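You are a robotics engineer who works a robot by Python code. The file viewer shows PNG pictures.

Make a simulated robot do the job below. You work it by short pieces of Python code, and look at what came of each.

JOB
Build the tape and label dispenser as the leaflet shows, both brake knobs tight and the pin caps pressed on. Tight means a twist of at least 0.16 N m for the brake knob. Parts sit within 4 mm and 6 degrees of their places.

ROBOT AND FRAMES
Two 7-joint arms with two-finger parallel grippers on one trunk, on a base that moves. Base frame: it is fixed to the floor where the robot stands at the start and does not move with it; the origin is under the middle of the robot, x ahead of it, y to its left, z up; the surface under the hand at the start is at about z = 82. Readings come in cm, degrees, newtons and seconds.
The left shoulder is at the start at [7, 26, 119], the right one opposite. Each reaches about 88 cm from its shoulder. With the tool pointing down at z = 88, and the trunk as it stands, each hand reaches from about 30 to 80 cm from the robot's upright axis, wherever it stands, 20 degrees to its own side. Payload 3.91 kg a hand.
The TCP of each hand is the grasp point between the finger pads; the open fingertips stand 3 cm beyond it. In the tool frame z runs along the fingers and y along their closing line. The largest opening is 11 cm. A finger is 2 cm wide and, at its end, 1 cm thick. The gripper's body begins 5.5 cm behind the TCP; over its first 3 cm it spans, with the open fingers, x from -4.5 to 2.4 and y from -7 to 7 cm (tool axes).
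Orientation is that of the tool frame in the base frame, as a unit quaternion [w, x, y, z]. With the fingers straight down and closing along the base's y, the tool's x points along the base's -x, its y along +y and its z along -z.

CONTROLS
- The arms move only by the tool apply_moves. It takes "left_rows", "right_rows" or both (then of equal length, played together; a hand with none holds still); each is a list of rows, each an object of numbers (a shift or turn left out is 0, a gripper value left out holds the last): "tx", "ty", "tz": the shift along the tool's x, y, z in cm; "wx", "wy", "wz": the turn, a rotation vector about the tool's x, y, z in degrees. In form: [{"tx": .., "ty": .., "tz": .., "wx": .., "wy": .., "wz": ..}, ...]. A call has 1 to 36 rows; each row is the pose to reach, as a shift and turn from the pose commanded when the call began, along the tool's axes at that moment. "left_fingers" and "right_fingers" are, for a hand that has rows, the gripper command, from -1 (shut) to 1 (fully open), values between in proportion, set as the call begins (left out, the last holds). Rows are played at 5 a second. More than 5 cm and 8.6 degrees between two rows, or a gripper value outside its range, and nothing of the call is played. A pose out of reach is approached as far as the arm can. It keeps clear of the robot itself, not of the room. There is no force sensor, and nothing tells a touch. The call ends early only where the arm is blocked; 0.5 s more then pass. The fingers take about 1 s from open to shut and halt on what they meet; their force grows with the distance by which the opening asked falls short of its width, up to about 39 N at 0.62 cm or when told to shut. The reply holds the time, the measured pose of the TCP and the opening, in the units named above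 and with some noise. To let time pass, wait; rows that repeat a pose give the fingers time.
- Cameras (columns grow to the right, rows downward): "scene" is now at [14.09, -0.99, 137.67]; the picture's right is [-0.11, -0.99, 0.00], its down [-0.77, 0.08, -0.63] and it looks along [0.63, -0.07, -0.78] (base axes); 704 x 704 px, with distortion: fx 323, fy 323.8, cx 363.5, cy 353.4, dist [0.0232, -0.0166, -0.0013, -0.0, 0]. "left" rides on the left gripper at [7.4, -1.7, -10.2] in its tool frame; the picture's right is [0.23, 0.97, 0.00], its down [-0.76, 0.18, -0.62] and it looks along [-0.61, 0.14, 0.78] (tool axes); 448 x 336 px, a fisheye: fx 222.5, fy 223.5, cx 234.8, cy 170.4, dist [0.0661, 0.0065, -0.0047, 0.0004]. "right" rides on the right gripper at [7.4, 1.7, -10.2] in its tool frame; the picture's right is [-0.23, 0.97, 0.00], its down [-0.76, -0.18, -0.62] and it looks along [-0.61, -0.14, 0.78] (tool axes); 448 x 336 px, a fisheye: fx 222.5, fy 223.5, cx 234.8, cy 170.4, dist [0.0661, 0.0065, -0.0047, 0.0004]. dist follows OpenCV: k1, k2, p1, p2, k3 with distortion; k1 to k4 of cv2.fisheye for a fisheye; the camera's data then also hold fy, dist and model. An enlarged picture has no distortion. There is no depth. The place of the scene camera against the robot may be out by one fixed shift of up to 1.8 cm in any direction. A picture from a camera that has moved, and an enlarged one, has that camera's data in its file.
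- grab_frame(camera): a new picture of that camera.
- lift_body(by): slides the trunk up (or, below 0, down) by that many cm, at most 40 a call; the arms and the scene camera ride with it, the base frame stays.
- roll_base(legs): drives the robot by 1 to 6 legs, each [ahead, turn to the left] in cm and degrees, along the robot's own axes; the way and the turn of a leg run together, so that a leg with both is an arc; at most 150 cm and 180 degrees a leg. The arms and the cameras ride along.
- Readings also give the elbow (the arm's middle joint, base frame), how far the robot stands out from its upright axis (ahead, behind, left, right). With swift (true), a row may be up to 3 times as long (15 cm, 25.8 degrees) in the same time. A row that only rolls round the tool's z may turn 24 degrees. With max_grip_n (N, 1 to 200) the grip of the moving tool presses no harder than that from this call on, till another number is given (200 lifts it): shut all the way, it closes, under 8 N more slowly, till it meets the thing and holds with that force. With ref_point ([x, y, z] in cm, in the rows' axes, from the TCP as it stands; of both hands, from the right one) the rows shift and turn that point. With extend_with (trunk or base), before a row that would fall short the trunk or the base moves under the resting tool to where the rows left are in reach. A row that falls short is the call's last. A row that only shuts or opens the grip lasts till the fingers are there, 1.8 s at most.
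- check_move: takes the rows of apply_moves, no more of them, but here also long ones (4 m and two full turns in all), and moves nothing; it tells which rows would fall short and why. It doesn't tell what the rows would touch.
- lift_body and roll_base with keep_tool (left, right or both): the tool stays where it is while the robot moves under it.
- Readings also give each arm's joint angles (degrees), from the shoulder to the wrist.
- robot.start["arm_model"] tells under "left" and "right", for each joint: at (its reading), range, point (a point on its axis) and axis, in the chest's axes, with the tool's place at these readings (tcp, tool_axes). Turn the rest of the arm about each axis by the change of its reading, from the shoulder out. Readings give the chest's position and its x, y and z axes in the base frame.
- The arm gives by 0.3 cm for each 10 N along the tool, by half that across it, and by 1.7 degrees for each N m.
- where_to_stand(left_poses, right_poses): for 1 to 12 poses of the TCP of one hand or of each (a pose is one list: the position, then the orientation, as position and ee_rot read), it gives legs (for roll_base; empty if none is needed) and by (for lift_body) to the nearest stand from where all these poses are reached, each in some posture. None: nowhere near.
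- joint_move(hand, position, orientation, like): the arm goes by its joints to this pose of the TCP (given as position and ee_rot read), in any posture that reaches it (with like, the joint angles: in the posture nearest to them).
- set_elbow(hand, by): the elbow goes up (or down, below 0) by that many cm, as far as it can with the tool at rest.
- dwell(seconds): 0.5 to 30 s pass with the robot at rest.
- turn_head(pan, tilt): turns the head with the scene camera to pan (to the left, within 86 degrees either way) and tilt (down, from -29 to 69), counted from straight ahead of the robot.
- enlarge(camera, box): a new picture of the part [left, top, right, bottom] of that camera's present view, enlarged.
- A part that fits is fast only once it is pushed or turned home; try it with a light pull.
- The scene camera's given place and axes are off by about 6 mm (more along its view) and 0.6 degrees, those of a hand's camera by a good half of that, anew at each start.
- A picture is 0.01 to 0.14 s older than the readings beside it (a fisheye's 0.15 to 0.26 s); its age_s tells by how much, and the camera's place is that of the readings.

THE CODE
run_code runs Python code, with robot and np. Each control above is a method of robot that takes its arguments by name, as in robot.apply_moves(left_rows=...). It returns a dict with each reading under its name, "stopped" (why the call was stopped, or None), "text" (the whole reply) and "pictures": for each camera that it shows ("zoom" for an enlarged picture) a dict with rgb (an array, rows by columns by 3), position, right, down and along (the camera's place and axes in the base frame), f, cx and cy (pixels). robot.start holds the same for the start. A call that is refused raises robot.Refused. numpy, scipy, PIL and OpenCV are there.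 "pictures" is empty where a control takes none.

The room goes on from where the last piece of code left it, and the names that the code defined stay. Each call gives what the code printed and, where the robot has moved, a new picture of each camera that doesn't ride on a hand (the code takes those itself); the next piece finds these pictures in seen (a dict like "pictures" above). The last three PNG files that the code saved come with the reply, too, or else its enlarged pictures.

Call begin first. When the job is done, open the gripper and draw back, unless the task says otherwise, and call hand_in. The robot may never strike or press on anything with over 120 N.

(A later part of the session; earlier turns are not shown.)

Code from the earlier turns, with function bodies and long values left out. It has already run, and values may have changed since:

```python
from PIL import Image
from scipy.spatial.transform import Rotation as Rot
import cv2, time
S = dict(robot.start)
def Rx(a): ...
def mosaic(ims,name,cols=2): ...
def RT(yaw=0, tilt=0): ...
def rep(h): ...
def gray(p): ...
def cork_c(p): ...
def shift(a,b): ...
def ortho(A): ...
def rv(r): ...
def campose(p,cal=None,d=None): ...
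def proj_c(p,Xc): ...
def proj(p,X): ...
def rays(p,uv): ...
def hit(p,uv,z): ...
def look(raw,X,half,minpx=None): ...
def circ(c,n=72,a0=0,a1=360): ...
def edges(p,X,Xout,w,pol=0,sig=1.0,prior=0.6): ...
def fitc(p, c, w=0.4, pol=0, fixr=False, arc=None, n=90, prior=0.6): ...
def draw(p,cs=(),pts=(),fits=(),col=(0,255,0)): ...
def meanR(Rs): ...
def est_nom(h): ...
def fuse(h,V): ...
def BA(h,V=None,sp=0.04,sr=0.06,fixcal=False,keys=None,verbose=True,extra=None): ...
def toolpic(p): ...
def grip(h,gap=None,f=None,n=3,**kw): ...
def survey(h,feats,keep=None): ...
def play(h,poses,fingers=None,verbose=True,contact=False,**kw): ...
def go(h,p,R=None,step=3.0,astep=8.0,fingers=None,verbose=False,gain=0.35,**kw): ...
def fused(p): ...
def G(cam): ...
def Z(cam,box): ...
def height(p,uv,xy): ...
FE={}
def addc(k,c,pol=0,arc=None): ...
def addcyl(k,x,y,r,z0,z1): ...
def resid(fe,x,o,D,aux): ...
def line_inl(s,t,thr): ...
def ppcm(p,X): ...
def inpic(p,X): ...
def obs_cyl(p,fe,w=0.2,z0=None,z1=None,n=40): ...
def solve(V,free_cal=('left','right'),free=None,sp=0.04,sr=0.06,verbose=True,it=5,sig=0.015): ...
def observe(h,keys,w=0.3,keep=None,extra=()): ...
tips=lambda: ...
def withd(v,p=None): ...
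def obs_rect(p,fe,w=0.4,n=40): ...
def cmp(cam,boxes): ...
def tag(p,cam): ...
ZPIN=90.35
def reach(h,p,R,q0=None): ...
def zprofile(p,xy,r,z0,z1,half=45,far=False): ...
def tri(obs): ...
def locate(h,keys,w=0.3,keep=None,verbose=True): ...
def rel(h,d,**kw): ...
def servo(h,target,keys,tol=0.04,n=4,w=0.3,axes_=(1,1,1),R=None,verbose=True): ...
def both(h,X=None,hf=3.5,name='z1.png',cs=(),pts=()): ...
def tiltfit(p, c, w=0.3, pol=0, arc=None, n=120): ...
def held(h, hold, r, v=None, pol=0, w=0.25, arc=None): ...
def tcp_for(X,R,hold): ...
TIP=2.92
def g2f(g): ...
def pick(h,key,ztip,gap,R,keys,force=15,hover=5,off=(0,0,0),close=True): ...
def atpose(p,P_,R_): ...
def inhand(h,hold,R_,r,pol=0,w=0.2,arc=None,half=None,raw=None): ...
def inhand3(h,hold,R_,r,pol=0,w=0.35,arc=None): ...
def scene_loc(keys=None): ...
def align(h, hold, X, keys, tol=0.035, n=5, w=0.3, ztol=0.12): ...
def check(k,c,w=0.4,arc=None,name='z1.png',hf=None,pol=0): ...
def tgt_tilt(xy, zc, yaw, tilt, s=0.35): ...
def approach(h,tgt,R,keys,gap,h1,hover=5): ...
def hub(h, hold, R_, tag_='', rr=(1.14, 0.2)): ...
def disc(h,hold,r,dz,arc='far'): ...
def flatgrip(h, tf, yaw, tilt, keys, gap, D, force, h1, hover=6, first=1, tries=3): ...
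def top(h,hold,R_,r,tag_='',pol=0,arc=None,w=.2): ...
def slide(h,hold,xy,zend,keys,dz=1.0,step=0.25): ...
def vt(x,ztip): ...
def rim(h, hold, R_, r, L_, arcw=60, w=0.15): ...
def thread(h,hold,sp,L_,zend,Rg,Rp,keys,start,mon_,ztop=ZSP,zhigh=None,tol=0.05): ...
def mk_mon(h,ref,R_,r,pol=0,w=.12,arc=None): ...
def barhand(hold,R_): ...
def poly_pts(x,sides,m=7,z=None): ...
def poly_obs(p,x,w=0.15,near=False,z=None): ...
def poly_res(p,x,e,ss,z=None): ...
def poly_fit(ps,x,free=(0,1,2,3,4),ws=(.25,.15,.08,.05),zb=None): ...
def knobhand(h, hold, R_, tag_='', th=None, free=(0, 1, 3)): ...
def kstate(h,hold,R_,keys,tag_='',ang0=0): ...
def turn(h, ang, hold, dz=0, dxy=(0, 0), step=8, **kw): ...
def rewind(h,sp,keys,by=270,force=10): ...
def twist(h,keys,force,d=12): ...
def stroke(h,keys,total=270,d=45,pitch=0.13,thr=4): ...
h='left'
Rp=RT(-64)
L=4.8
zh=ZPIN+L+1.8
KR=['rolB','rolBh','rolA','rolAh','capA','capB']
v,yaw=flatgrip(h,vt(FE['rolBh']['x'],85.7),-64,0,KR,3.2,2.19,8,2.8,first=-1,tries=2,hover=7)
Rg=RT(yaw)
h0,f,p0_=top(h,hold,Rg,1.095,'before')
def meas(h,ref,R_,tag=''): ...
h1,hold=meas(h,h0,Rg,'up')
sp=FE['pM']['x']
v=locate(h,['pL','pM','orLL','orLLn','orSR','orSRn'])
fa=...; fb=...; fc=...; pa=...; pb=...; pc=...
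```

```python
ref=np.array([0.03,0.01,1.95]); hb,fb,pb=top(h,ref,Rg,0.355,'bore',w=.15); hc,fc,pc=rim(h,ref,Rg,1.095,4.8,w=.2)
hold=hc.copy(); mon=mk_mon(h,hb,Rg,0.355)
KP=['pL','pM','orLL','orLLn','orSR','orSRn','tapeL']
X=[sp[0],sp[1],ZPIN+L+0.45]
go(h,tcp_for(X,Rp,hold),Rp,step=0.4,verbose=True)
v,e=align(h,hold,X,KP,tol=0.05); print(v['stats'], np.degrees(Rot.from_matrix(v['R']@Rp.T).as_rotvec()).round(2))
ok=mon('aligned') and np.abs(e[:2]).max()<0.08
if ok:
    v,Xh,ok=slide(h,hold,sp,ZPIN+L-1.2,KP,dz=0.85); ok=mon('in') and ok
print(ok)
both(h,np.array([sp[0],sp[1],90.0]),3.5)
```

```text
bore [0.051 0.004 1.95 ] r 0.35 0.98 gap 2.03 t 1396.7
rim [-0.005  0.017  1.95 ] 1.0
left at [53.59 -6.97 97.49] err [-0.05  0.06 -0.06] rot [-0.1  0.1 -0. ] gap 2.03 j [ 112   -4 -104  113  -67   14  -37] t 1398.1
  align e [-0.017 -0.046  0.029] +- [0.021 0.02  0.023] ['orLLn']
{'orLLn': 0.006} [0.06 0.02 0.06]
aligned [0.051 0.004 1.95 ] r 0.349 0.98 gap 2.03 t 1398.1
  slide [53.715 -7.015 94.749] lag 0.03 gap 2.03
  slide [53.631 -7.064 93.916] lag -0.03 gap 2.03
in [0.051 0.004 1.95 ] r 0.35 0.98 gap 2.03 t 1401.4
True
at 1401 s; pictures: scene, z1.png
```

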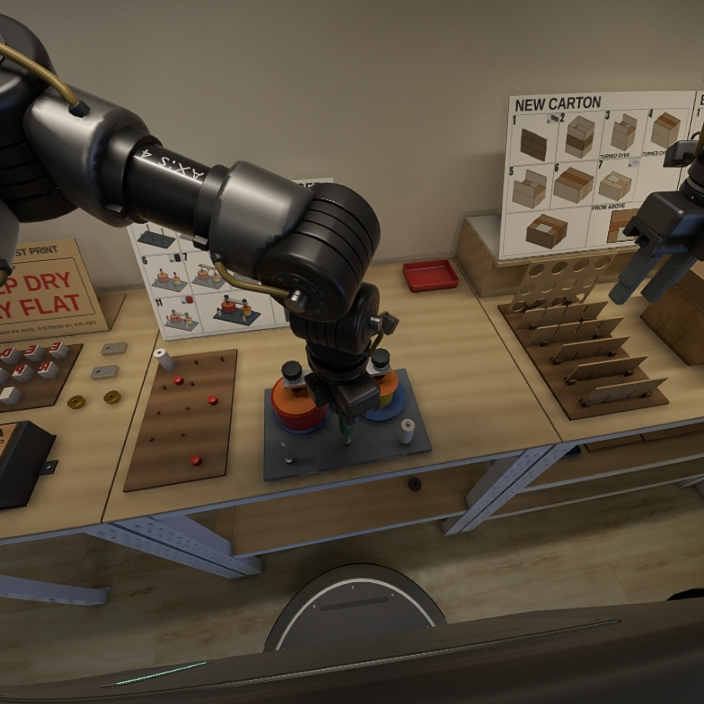

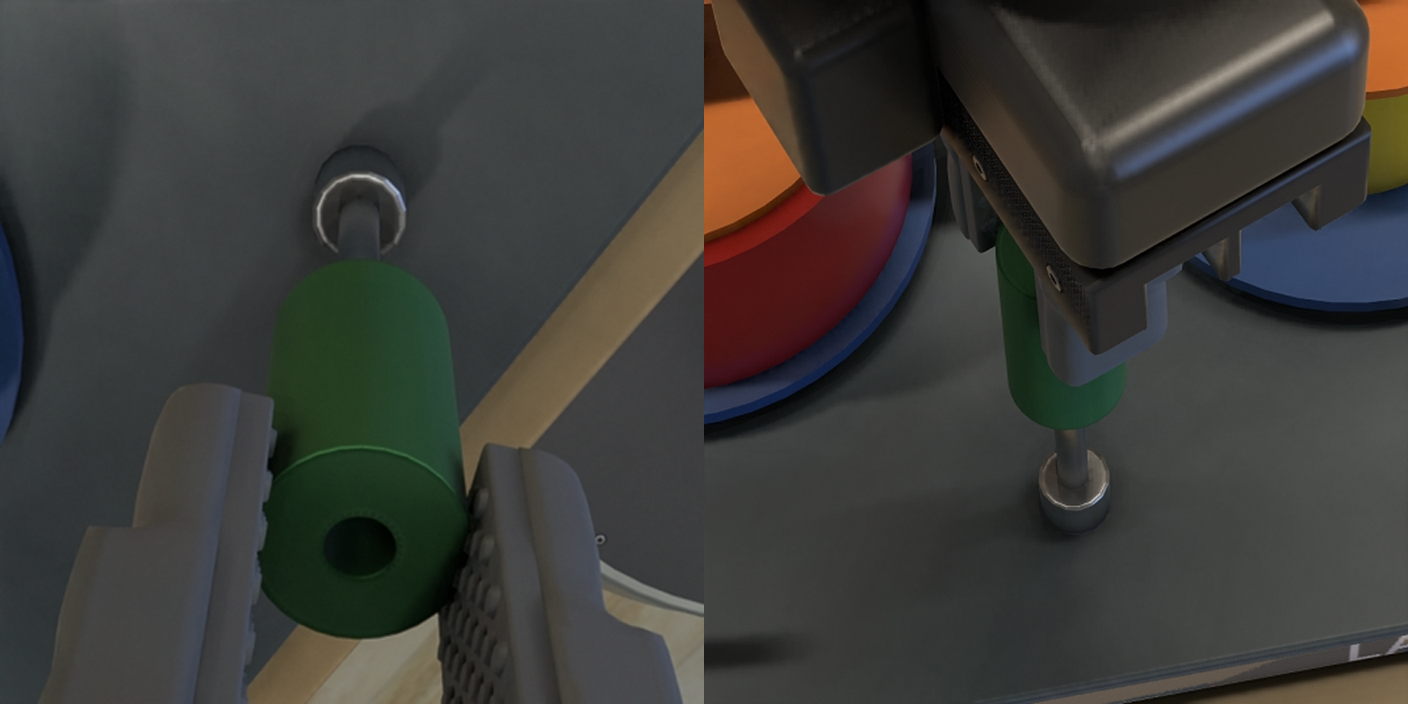

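```python
v,Xh,ok=slide(h,hold,sp,89.6,KP,dz=0.9); print(ok,Xh); G(h); top(h,ref,Rg,1.095,'down')
both(h,np.array([sp[0],sp[1],88.0]),4,name='z0.png')
if ok:
    grip(h,3.2)
    rel(h,[0,0,4.5],step=1.0)
    go(h,[53,0,99],Rp,step=2.0)
    go(h,[53,15,99],Rp,step=2.5,verbose=True)
    SK=['pL','capB','capC','capA','orLL','orSR','rolAh']
    check('rolM',[sp[0],sp[1],89.5,1.095],0.3,hf=4)
```

```text
slide [53.659 -7.038 93.115] lag 0.1 gap 2.03
  slide [53.63  -7.047 92.132] lag -0.08 gap 2.03
  slide [53.639 -7.036 91.26 ] lag 0.03 gap 2.03
  slide [53.573 -7.013 90.409] lag 0.05 gap 2.03
  slide [53.684 -7.025 89.521] lag -0.08 gap 2.03
True [53.68395372 -7.02500459 89.52121016]
down [0.036 0.011 1.95 ] r 1.101 0.73 gap 2.03 t 1409.7
left at [52.97 15.05 99.11] err [-0.03  0.05  0.11] rot [ 0.4  0.  -0. ] gap 3.2 j [ 116   30 -109  138  -70   11  -48] t 1417.0
rolM free [53.53 -7.04 89.72  1.1 ] tilt [ 0.5 -1. ] 0.96 | at z [53.64 -7.04 89.5   1.1 ] off [ 0.01 -0.  ]
at 1417 s; pictures: scene, z0.png, z1.png
```

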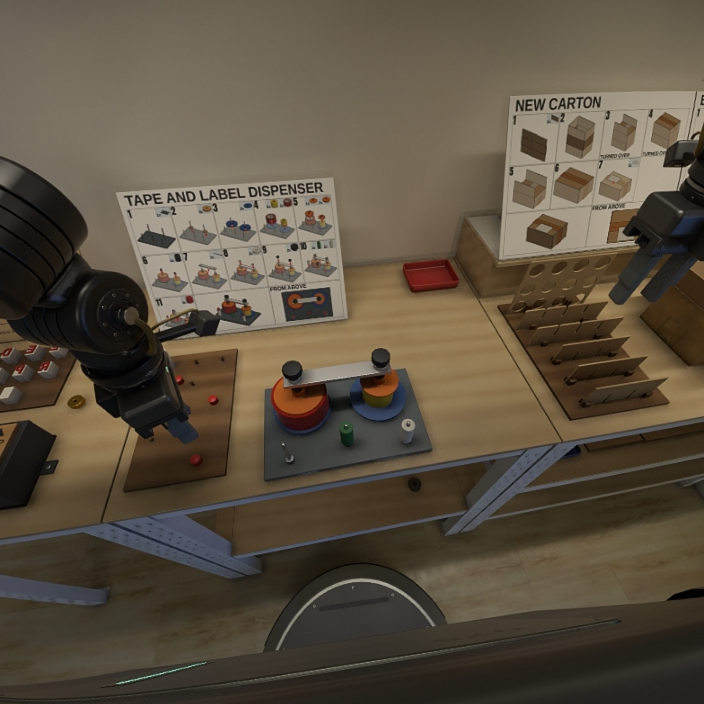

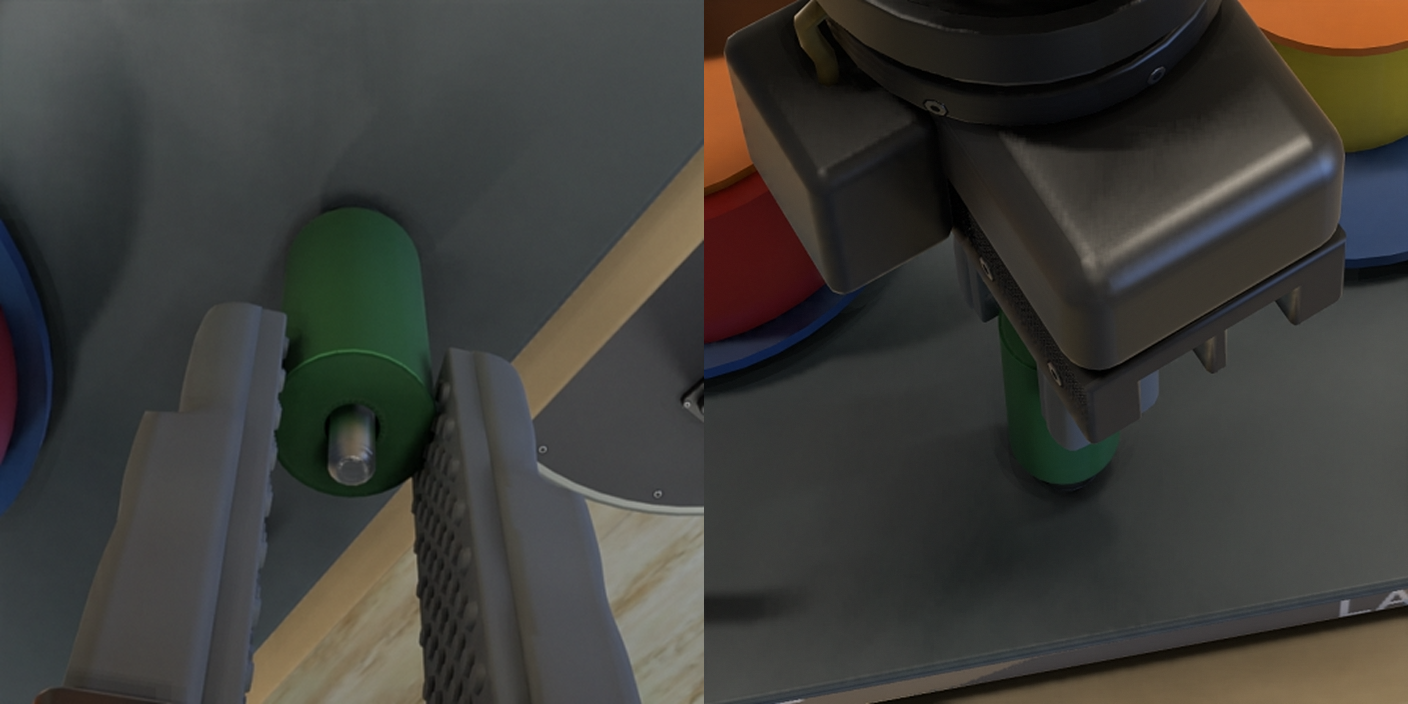

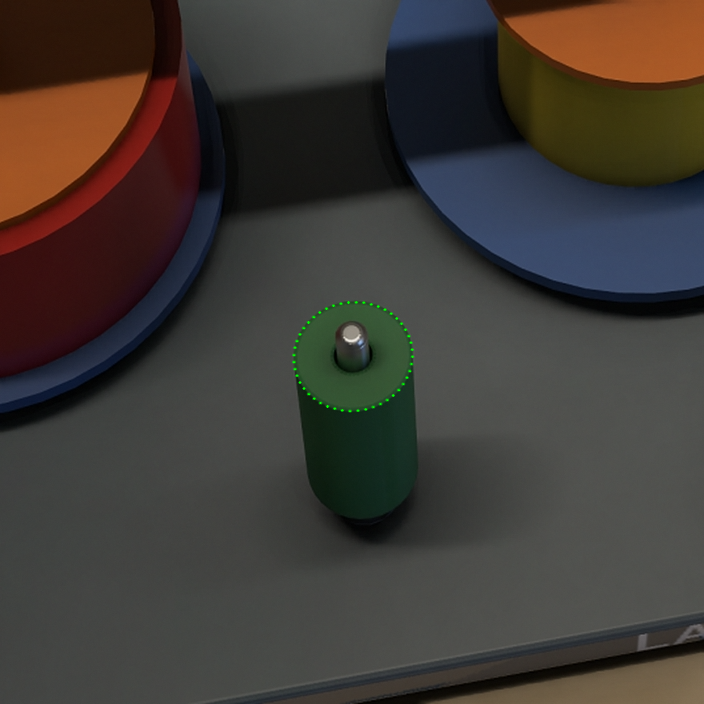

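```python
def track(h,ref,R_,tag='',r=1.095,dzs=(0,0.3,0.6,0.9,1.2,1.5)):
    G(h); best=None
    for dz in dzs:
        hd,f,p=inhand(h,ref+[0,0,dz],R_,r,0,.15)
        if f is None: continue
        sc=f['frac']-3*abs(f['c'][3]-r)
        if best is None or sc>best[0]: best=(sc,hd,f,p)
        if f['frac']>0.62 and abs(f['c'][3]-r)<0.03: break
    sc,hd,f,p=best
    # move along the view ray until x is that of ref
    c=np.array([7.4,-1.7,-10.2]); t=(ref[0]-c[0])/(hd[0]-c[0]); hd2=c+t*(hd-c)
    print(tag,hd2.round(3),'r',(f['c'][3]*t).round(3),round(f['frac'],2),'gap',S[h+'_finger_gap'],'t',S['clock']); track.p=draw(p,fits=[f])
    return hd2
KR=['rolA','rolAh','capA','capB']
Rg=RT(-64)
go(h,[72,26,97],Rg,step=2.5)
v,yaw=flatgrip(h,vt(FE['rolAh']['x'],85.3),-64,0,KR,3.2,2.19,12,3.2,first=-1,tries=2,hover=7)
print(v['P'],yaw); Rg=RT(yaw)
hold=v['R'].T@(FE['rolAh']['x'][:3]-v['P']); print(hold)
G(h); h0,f,p0_=top(h,hold,Rg,1.095,'before')
for d in [0.8,0.8,0.8,2.0]:
    rel(h,[0,0,d],step=0.25 if d<1 else 0.6); h1=track(h,h0,Rg,'lift')
    if h1[2]-h0[2]>0.3: break
both(h)
```

```text
servo e [-0.015  0.039 -0.097] +- [0.013 0.019 0.015] ['rolA', 'rolAh', 'capA', 'capB']
  servo e [ 0.098 -0.017  0.082] +- [0.011 0.017 0.013] ['rolA', 'rolAh', 'capA', 'capB']
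  servo e [-0.025 -0.013 -0.012] +- [0.011 0.017 0.014] ['rolA', 'rolAh', 'capA', 'capB']
yaw -64 gap 2.02 flat 2.02
[74.98851514 28.51915803 88.23188145] -64
[0.00110651 0.02929685 0.53907073]
before [-0.072  0.014  0.539] r 1.098 0.73 gap 2.02 t 1428.0
lift [-0.072  0.015  0.539] r 1.098 0.76 gap 2.02 t 1429.7
lift [-0.072  0.015  0.539] r 1.098 0.73 gap 2.02 t 1431.3
lift [-0.072  0.015  0.539] r 1.098 0.72 gap 2.02 t 1432.9
lift [-0.072  0.014  0.539] r 1.097 0.72 gap 2.02 t 1434.6
at 1435 s; pictures: scene, z1.png
```

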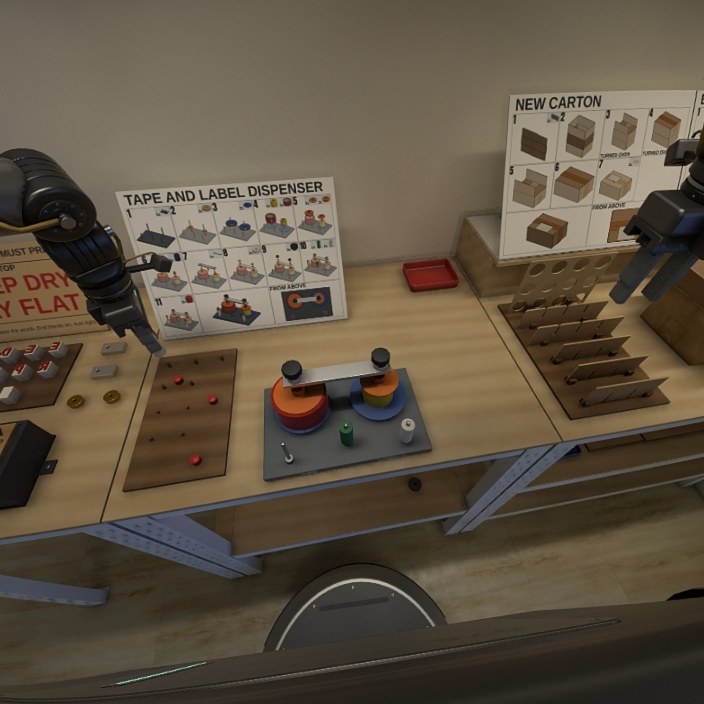

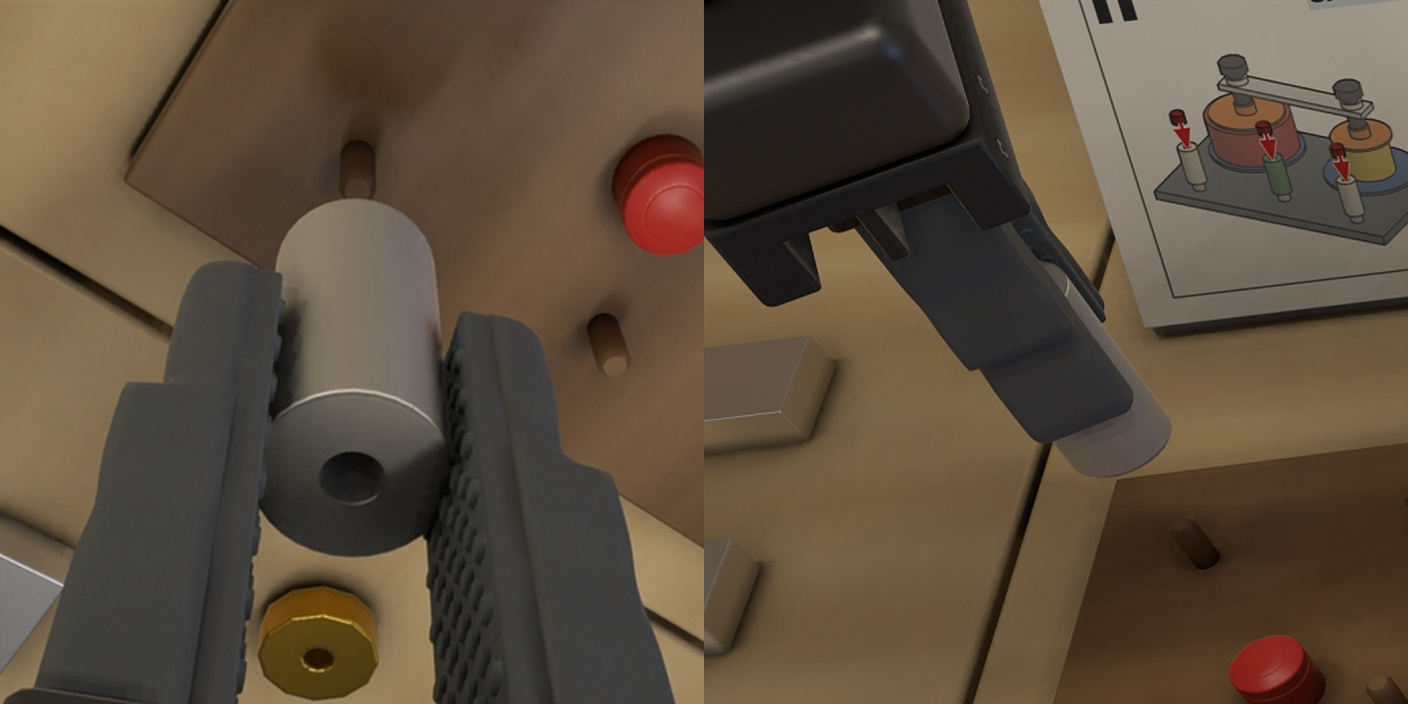

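```python
hc,fc,pc=rim(h,h1,Rg,1.095,4.8); hold=hc.copy()
sp=FE['pL']['x']; Rp=Rg; ok=True
for xy,z in [([72,26],zh),([53,15],zh+0.3),(sp[:2],zh+0.3)]:
    r=go(h,tcp_for([*xy,z],Rg,hold),Rg,step=1.5); h2=track(h,h1,Rg,'carry')
    if r['stopped'] or h2[2]-h1[2]>0.4: ok=False; break
if ok:
    hb,fb,pb=top(h,h2,Rg,0.355,'bore',w=.15); hc,fc,pc=rim(h,h2,Rg,1.095,4.8,w=.2); hold=hc.copy(); mon=mk_mon(h,hb,Rg,0.355)
    KP=['pL','orLL','orLLn','orSR','orSRn','tapeL','capC','capB','capA']
    v=locate(h,KP)
    X=[sp[0],sp[1],ZPIN+L+0.4]
    go(h,tcp_for(X,Rp,hold),Rp,step=0.5,verbose=True)
    v,e=align(h,hold,X,KP,tol=0.05); print(v['stats'], np.degrees(Rot.from_matrix(v['R']@Rp.T).as_rotvec()).round(2))
    ok=mon('aligned') and np.abs(e[:2]).max()<0.08
if ok:
    v,Xh,ok=slide(h,hold,sp,ZPIN+L-1.2,KP,dz=0.85); ok=mon('in') and ok
print(ok)
both(h,np.array([sp[0],sp[1],90.0]),3.5)
```

```text
rim [-0.051  0.015  0.539] 1.0
carry [-0.072  0.015  0.539] r 1.098 0.71 gap 2.02 t 1436.4
carry [-0.072  0.016  0.543] r 1.097 0.74 gap 2.02 t 1440.3
carry [-0.072  0.015  0.542] r 1.097 0.79 gap 2.02 t 1443.1
bore [-0.056  0.01   0.542] r 0.343 0.88 gap 2.02 t 1443.1
rim [-0.049  0.017  0.542] 0.98
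  loc [51.495  2.79  97.707] d [ 0.01  0.03 -0.05] +- [0.022 0.018 0.02 ] {'pL': 0.004, 'capC': 0.007, 'capB': 0.006, 'capA': 0.013}
left at [51.53  2.83 96.06] err [-0.04  0.02 -0.03] rot [ 0. -0. -0.] gap 2.02 j [ 111    9 -107  131  -66    7  -34] t 1444.7
  align e [ 0.005 -0.014  0.04 ] +- [0.021 0.017 0.02 ] ['pL', 'capC', 'capB', 'capA']
{'pL': 0.004, 'capC': 0.008, 'capB': 0.006, 'capA': 0.015} [ 0.06 -0.04  0.01]
aligned [-0.055  0.011  0.542] r 0.343 0.88 gap 2.02 t 1444.7
  slide [51.48   2.821 94.745] lag 0.08 gap 2.02
  slide [51.559  2.841 93.831] lag -0.12 gap 2.02
in [-0.056  0.01   0.542] r 0.343 0.88 gap 2.02 t 1447.8
True
at 1448 s; pictures: scene, z1.png
```

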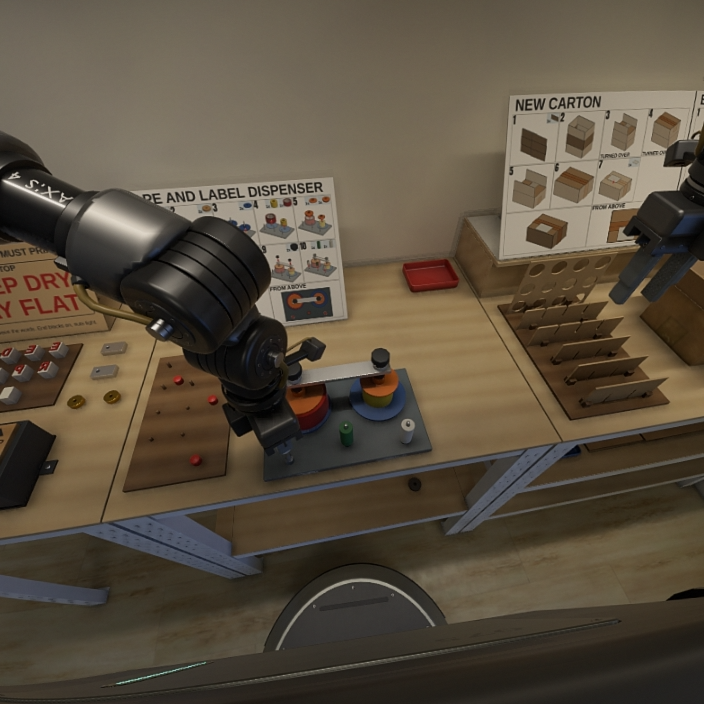

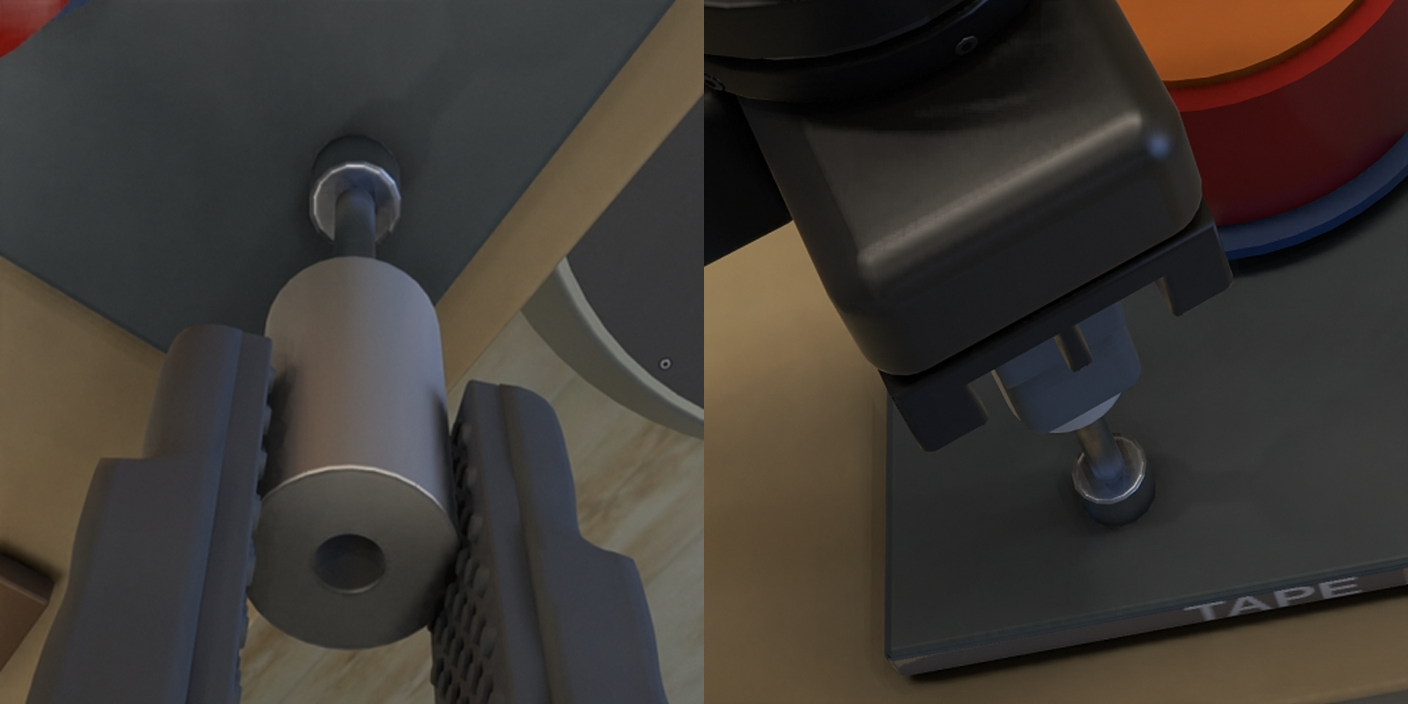

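```python
v,Xh,ok=slide(h,hold,sp,89.6,KP,dz=0.9); print(ok,Xh); G(h); top(h,h2,Rg,1.095,'down')
if ok:
    grip(h,3.2)
    v=locate(h,KP)
    b=withd(v,look(withd(v),[sp[0],sp[1],89.7],1.8))
    f=fitc(b,[sp[0],sp[1],89.5,1.095],0.2,0); print(f['c'],f['frac']); Image.fromarray(draw(b,fits=[f])).save('z0.png')
    rel(h,[0,0,5.5],step=1.0)
    go(h,[53,19,97],Rp,step=2.5,verbose=True)
    SK=['capB','capC','capA','orLL','orSR']
    check('rolL',[sp[0],sp[1],89.5,1.095],0.3,hf=4)
    v=locate(h,['capC','capB','capA'])
    both(h,FE['capC']['x'][:3]-[0,0,0.5],1.6,name='z2.png')
```

```text
slide [51.55   2.893 92.961] lag 0.03 gap 2.02
  slide [51.535  2.832 92.133] lag 0.07 gap 2.02
  slide [51.581  2.795 91.135] lag -0.1 gap 2.02
  slide [51.536  2.821 90.276] lag 0.04 gap 2.02
  slide [51.471  2.87  89.591] lag -0.01 gap 2.02
True [51.47109233  2.87027703 89.59140248]
down [-0.072  0.014  0.542] r 1.097 0.74 gap 2.02 t 1455.9
  loc [51.545  2.775 90.139] d [ 0.07 -0.07 -0.01] +- [0.013 0.009 0.015] {'orLLn': 0.016, 'capB': 0.011}
[51.49503794  2.84511411 89.5         1.09900721] 0.9111111111111111
left at [52.77 19.02 96.98] err [-0.23  0.02 -0.02] rot [ 0. -0. -0.] gap 3.21 j [ 115   36 -114  139  -69    7  -54] t 1462.1
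rolL free [51.38  2.79 89.69  1.1 ] tilt [ 1.  -0.9] 1.0 | at z [51.47  2.83 89.5   1.11] off [-0.07 -0.02]
  loc [52.872 19.025 96.987] d [ 0.03  0.01 -0.02] +- [0.021 0.02  0.014] {'capC': 0.004, 'capB': 0.003, 'capA': 0.006}
at 1462 s; pictures: scene, z0.png, z1.png, z2.png
```

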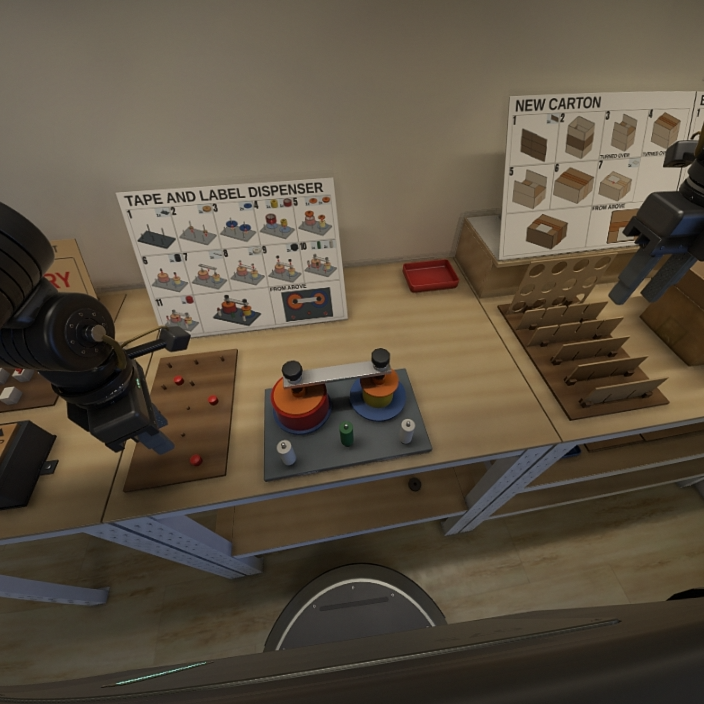

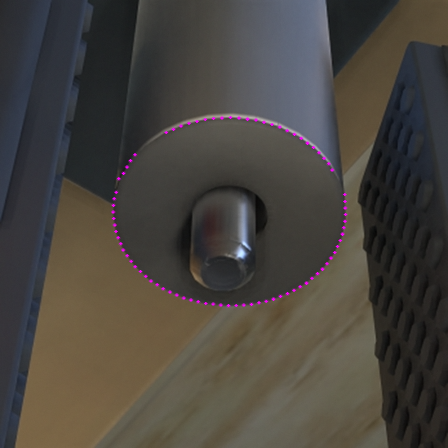

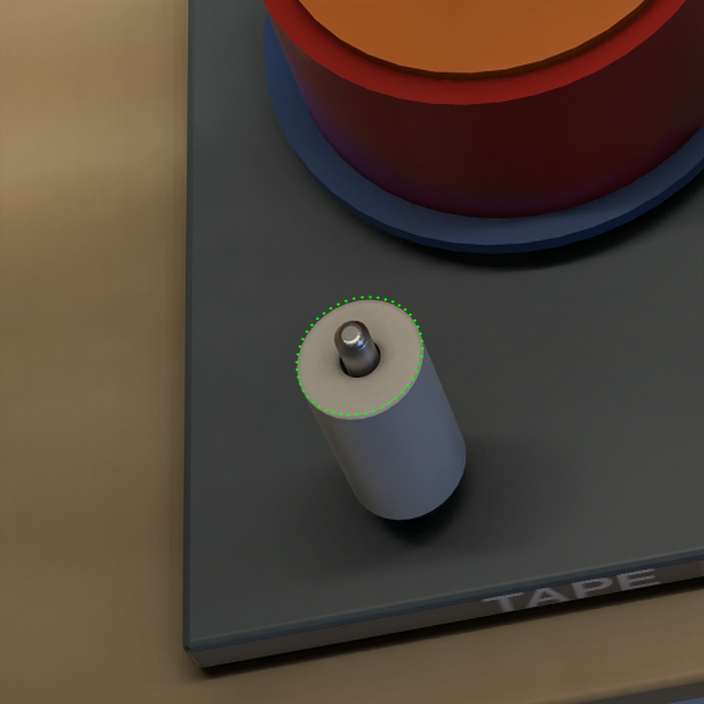

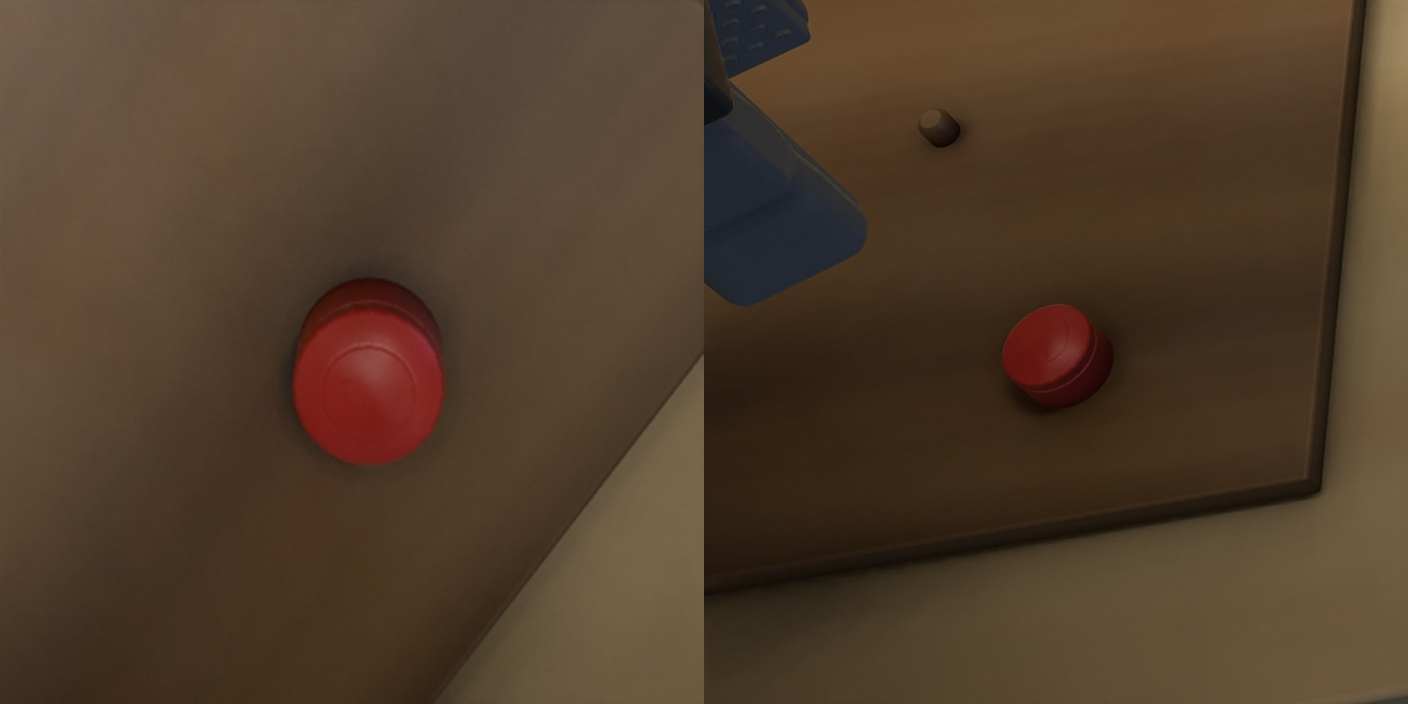

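```python
go(h,[66,22,96],RT(-64),step=2.5)
tgt=np.array([*FE['capA']['x'][:2],83.1+TIP])
go(h,tgt+[0,0,3.0],RT(-64),step=1.5,fingers=g2f(2.6))
v=servo(h,tgt+[0,0,3.0],['capA','capB','capC'],tol=0.1)
x=FE['capA']['x']
b=withd(v,look(withd(v),x[:3]-[0,0,.5],1.4))
cs=[[x[0],x[1],z,0.8] for z in (82.89,83.65,84.07)]
raw=G('scene')
mosaic([cv2.resize(b['rgb'],(704,704),interpolation=cv2.INTER_CUBIC),cv2.resize(draw(b,cs),(704,704),interpolation=cv2.INTER_CUBIC)],'z1.png')
```

```text
servo e [-0.1    0.014 -0.001] +- [0.009 0.017 0.015] ['capA', 'capB', 'capC']
  servo e [ 0.033 -0.005  0.015] +- [0.009 0.017 0.015] ['capA', 'capB', 'capC']
at 1468 s; pictures: scene, z1.png
```

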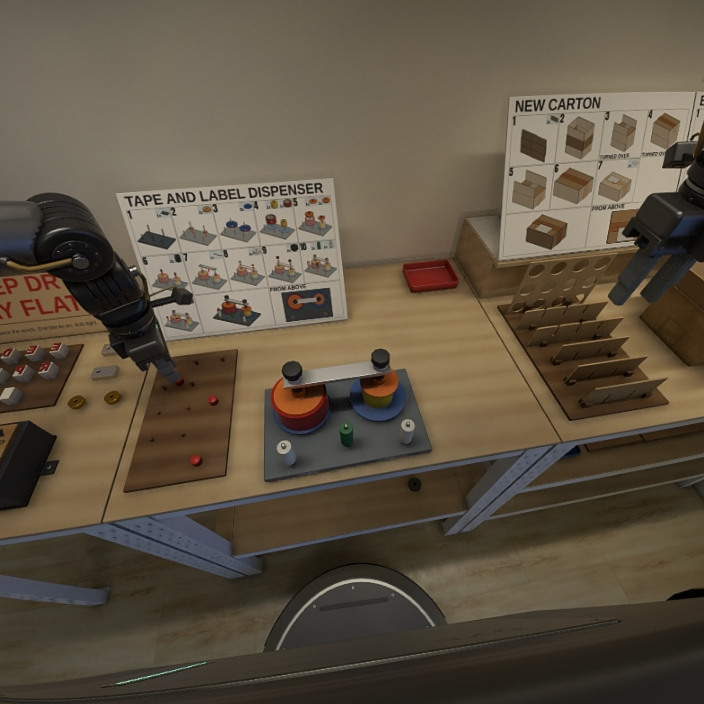

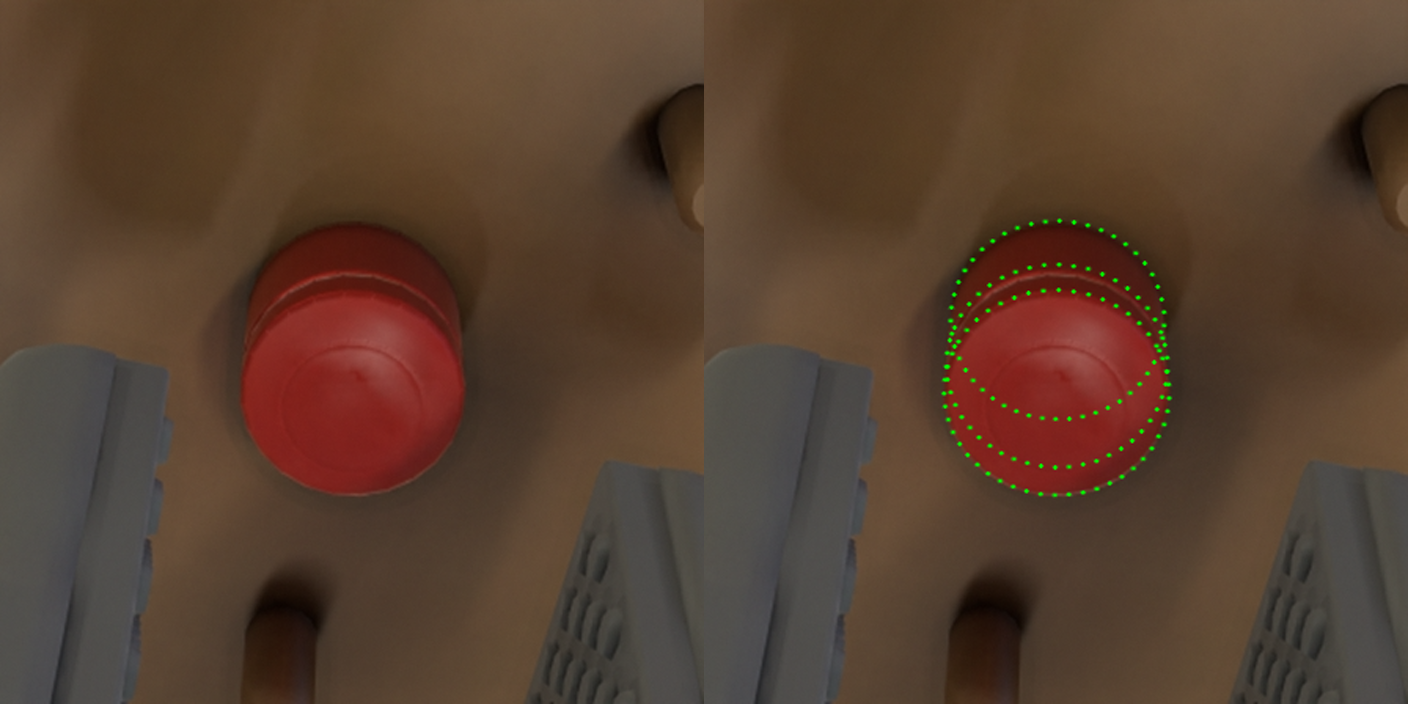

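```python
KC=['capA','capB','capC']
rel(h,tgt-v['P'],step=0.6)
v=servo(h,tgt,KC,tol=0.06,n=2)
hold=v['R'].T@(FE['capA']['x'][:3]-v['P']); print(v['P'],hold)
g=grip(h,f=-1,max_grip_n=12); print(g)
Rg=RT(-64); G(h); h0,f,p0_=top(h,hold,Rg,0.8,'before',arc='far'); hc,fc,pc=rim(h,h0,Rg,0.8,1.18)
mosaic([draw(p0_,fits=[f]),draw(pc,fits=[fc])],'z0.png')
both(h,hf=2.5)
```

```text
servo e [-0.003  0.019 -0.009] +- [0.007 0.016 0.013] ['capA', 'capB', 'capC']
[70.75464675 25.60562327 86.02897429] [-0.01789391 -0.00455055  1.95652364]
1.53
before [-0.042  0.019  1.957] r 0.789 0.73 gap 1.53 t 1471.9
rim [-0.067  0.022  1.957] 0.94
at 1472 s; pictures: scene, z0.png, z1.png
```

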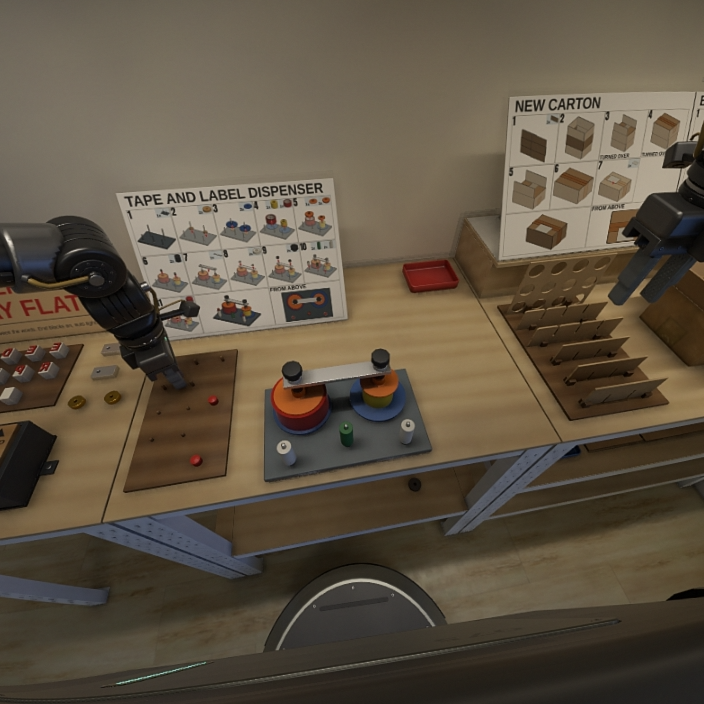

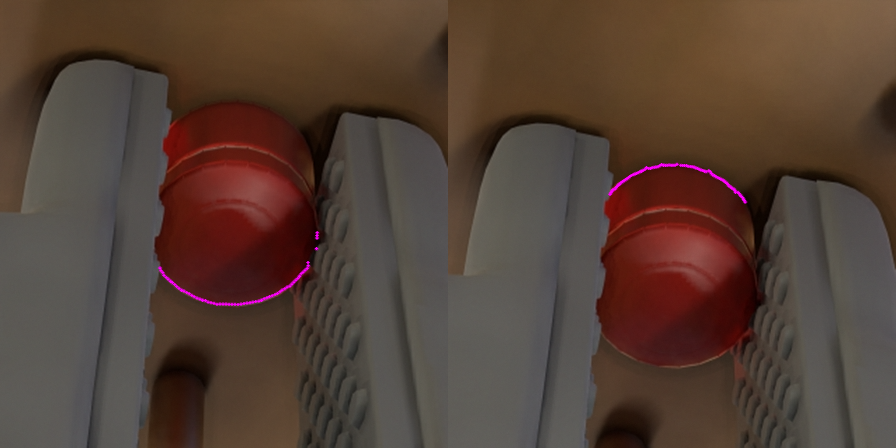

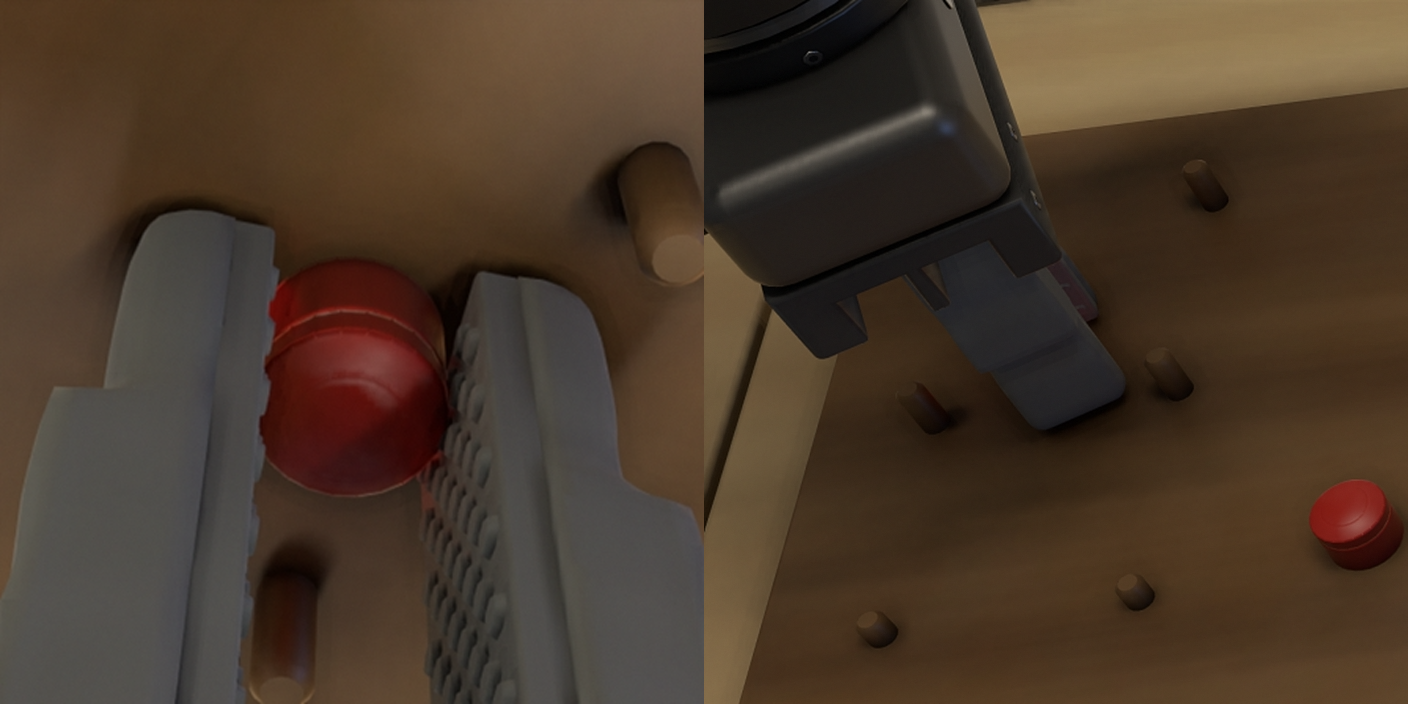

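```python
def capm(h,ref,R_,tag=''):
    G(h); ha,fa,pa=top(h,ref,R_,0.79,tag,arc='far',w=.2); hc,fc,pc=rim(h,ref,R_,0.79,1.18,w=.2)
    capm.pics=[draw(pa,fits=[fa]),draw(pc,fits=[fc])]
    return ha,hc,(np.abs(ha-ref).max()<0.1 and fa['frac']>0.4)
for d in [0.4,0.8,1.5]:
    rel(h,[0,0,d],step=0.25 if d<1 else 0.5); ha,hc,ok=capm(h,h0,Rg,'lift')
    if not ok: break
mosaic(capm.pics,'z0.png'); both(h,hf=2.5)
```

```text
lift [-0.046  0.023  1.957] r 0.781 0.76 gap 1.53 t 1473.1
rim [-0.025  0.008  1.957] 0.94
lift [-0.036  0.018  1.957] r 0.789 0.63 gap 1.53 t 1474.8
rim [-0.026  0.01   1.957] 0.89
lift [-0.034  0.021  1.957] r 0.792 0.73 gap 1.53 t 1476.3
rim [-0.059  0.015  1.957] 0.97
at 1476 s; pictures: scene, z0.png, z1.png
```

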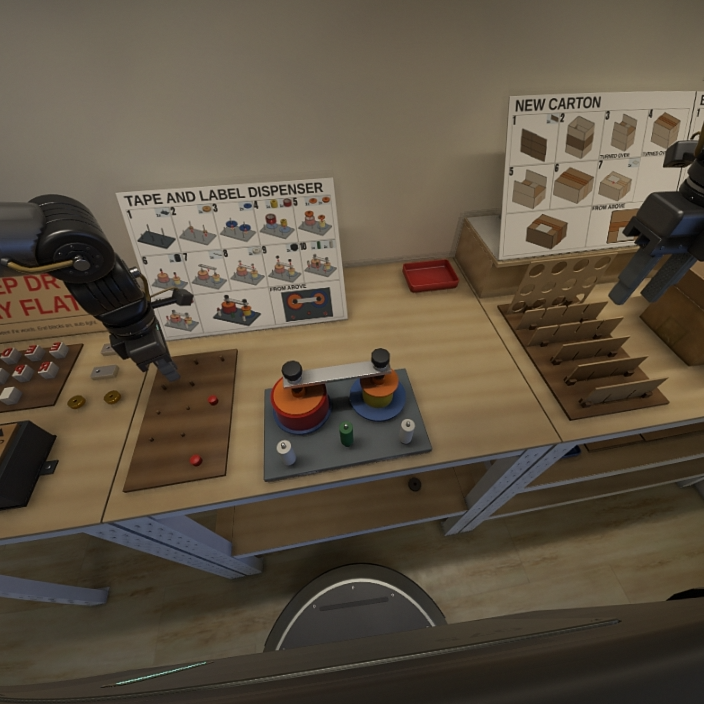

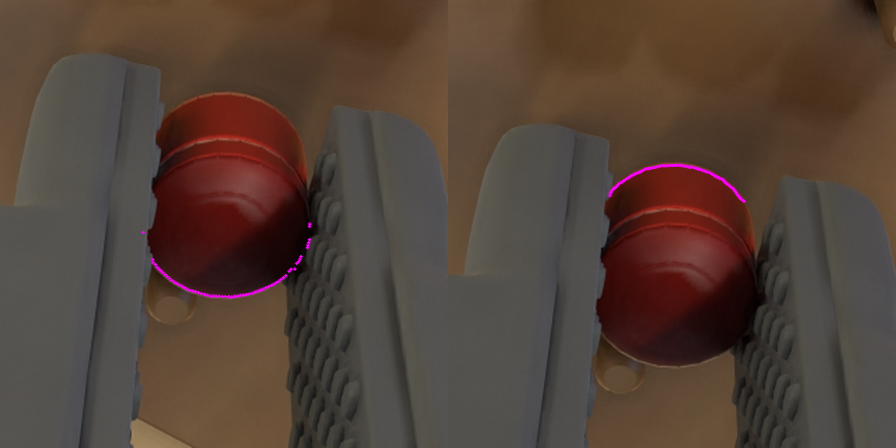

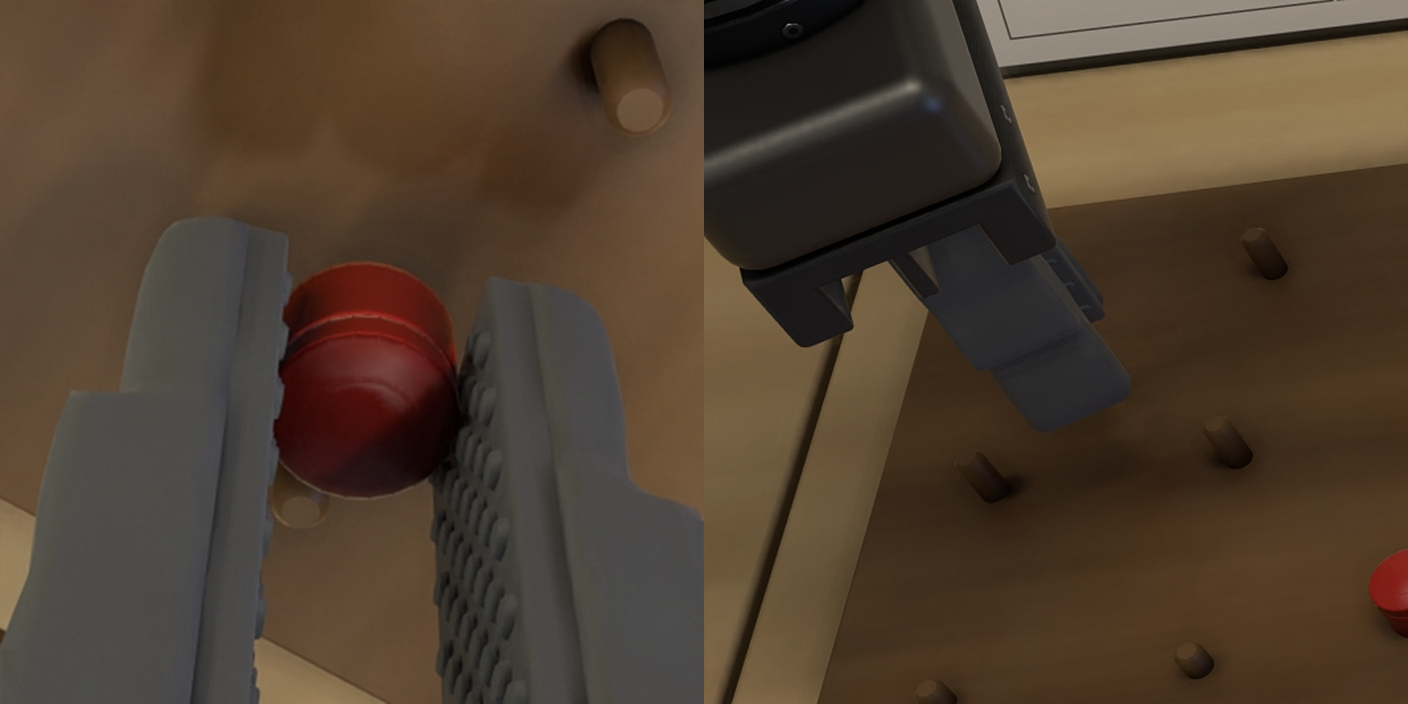

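```python
hold=np.array([-0.04,0.018,1.957]); LC=1.18; zh=ZPIN+LC+3.0
sp=FE['pR']['x']; Rp=Rg; ok=True
for xy,z in [([67,23],89),([54,14],zh),(sp[:2],zh)]:
    r=go(h,tcp_for([*xy,z],Rg,hold),Rg,step=1.5); ha,hc,ok=capm(h,h0,Rg,'carry')
    if r['stopped'] or not ok: ok=False; break
print(ok,S['left_joint angles'])
KP=['orLL','orLLn','orSR','orSRn']
v=locate(h,KP+['plate'])
v=locate(h,KP)
pics=[]
for k in ['pR','pM']:
    x=FE[k]['x']; b=look(withd(v),[x[0],x[1],89.7],1.7)
    if b is None: continue
    b=withd(v,b); f=fitc(b,[x[0],x[1],89.5,1.095],0.2,0); f2=fitc(b,[x[0],x[1],ZPIN,0.17],0.12,0)
    print(k,x,'roller',f['c'].round(3),f['frac'],'tip',f2 and (f2['c'].round(3),f2['frac'])); pics.append(draw(b,cs=[[x[0],x[1],ZPIN,0.17]],fits=[f]))
mosaic(pics+capm.pics,'z1.png')
```

```text
carry [-0.021  0.015  1.957] r 0.803 0.73 gap 1.53 t 1478.0
rim [-0.058  0.013  1.957] 0.97
carry [-0.048  0.032  1.957] r 0.784 0.77 gap 1.53 t 1481.4
rim [-0.036 -0.012  1.957] 0.88
carry [-0.057  0.03   1.957] r 0.781 0.73 gap 1.53 t 1486.5
rim [-0.06   0.017  1.957] 1.0
True [109.8, -19.4, -103.6, 94.8, -68.4, 16.7, -39.0]
  loc [ 52.984 -17.147  96.375] d [0.07 0.05 0.02] +- [0.017 0.017 0.015] {'orSR': 0.013, 'orSRn': 0.012, 'plate': 0.14}
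  loc [ 52.972 -17.13   96.366] d [0.04 0.04 0.01] +- [0.019 0.017 0.019] {'orSR': 0.014, 'orSRn': 0.011}
pR [ 52.93403898 -17.10703259   0.29270087] roller [ 52.953 -17.129  89.5     1.094] 0.9555555555555556 tip (array([ 52.879, -17.063,  90.35 ,   0.177]), np.float64(0.8111111111111111))
pM [53.62598966 -7.03697278  0.29514813] roller [53.656 -7.018 89.5    1.115] 0.9111111111111111 tip (array([53.619, -6.904, 90.35 ,  0.179]), np.float64(0.8555555555555555))
at 1487 s; pictures: scene, z1.png
```

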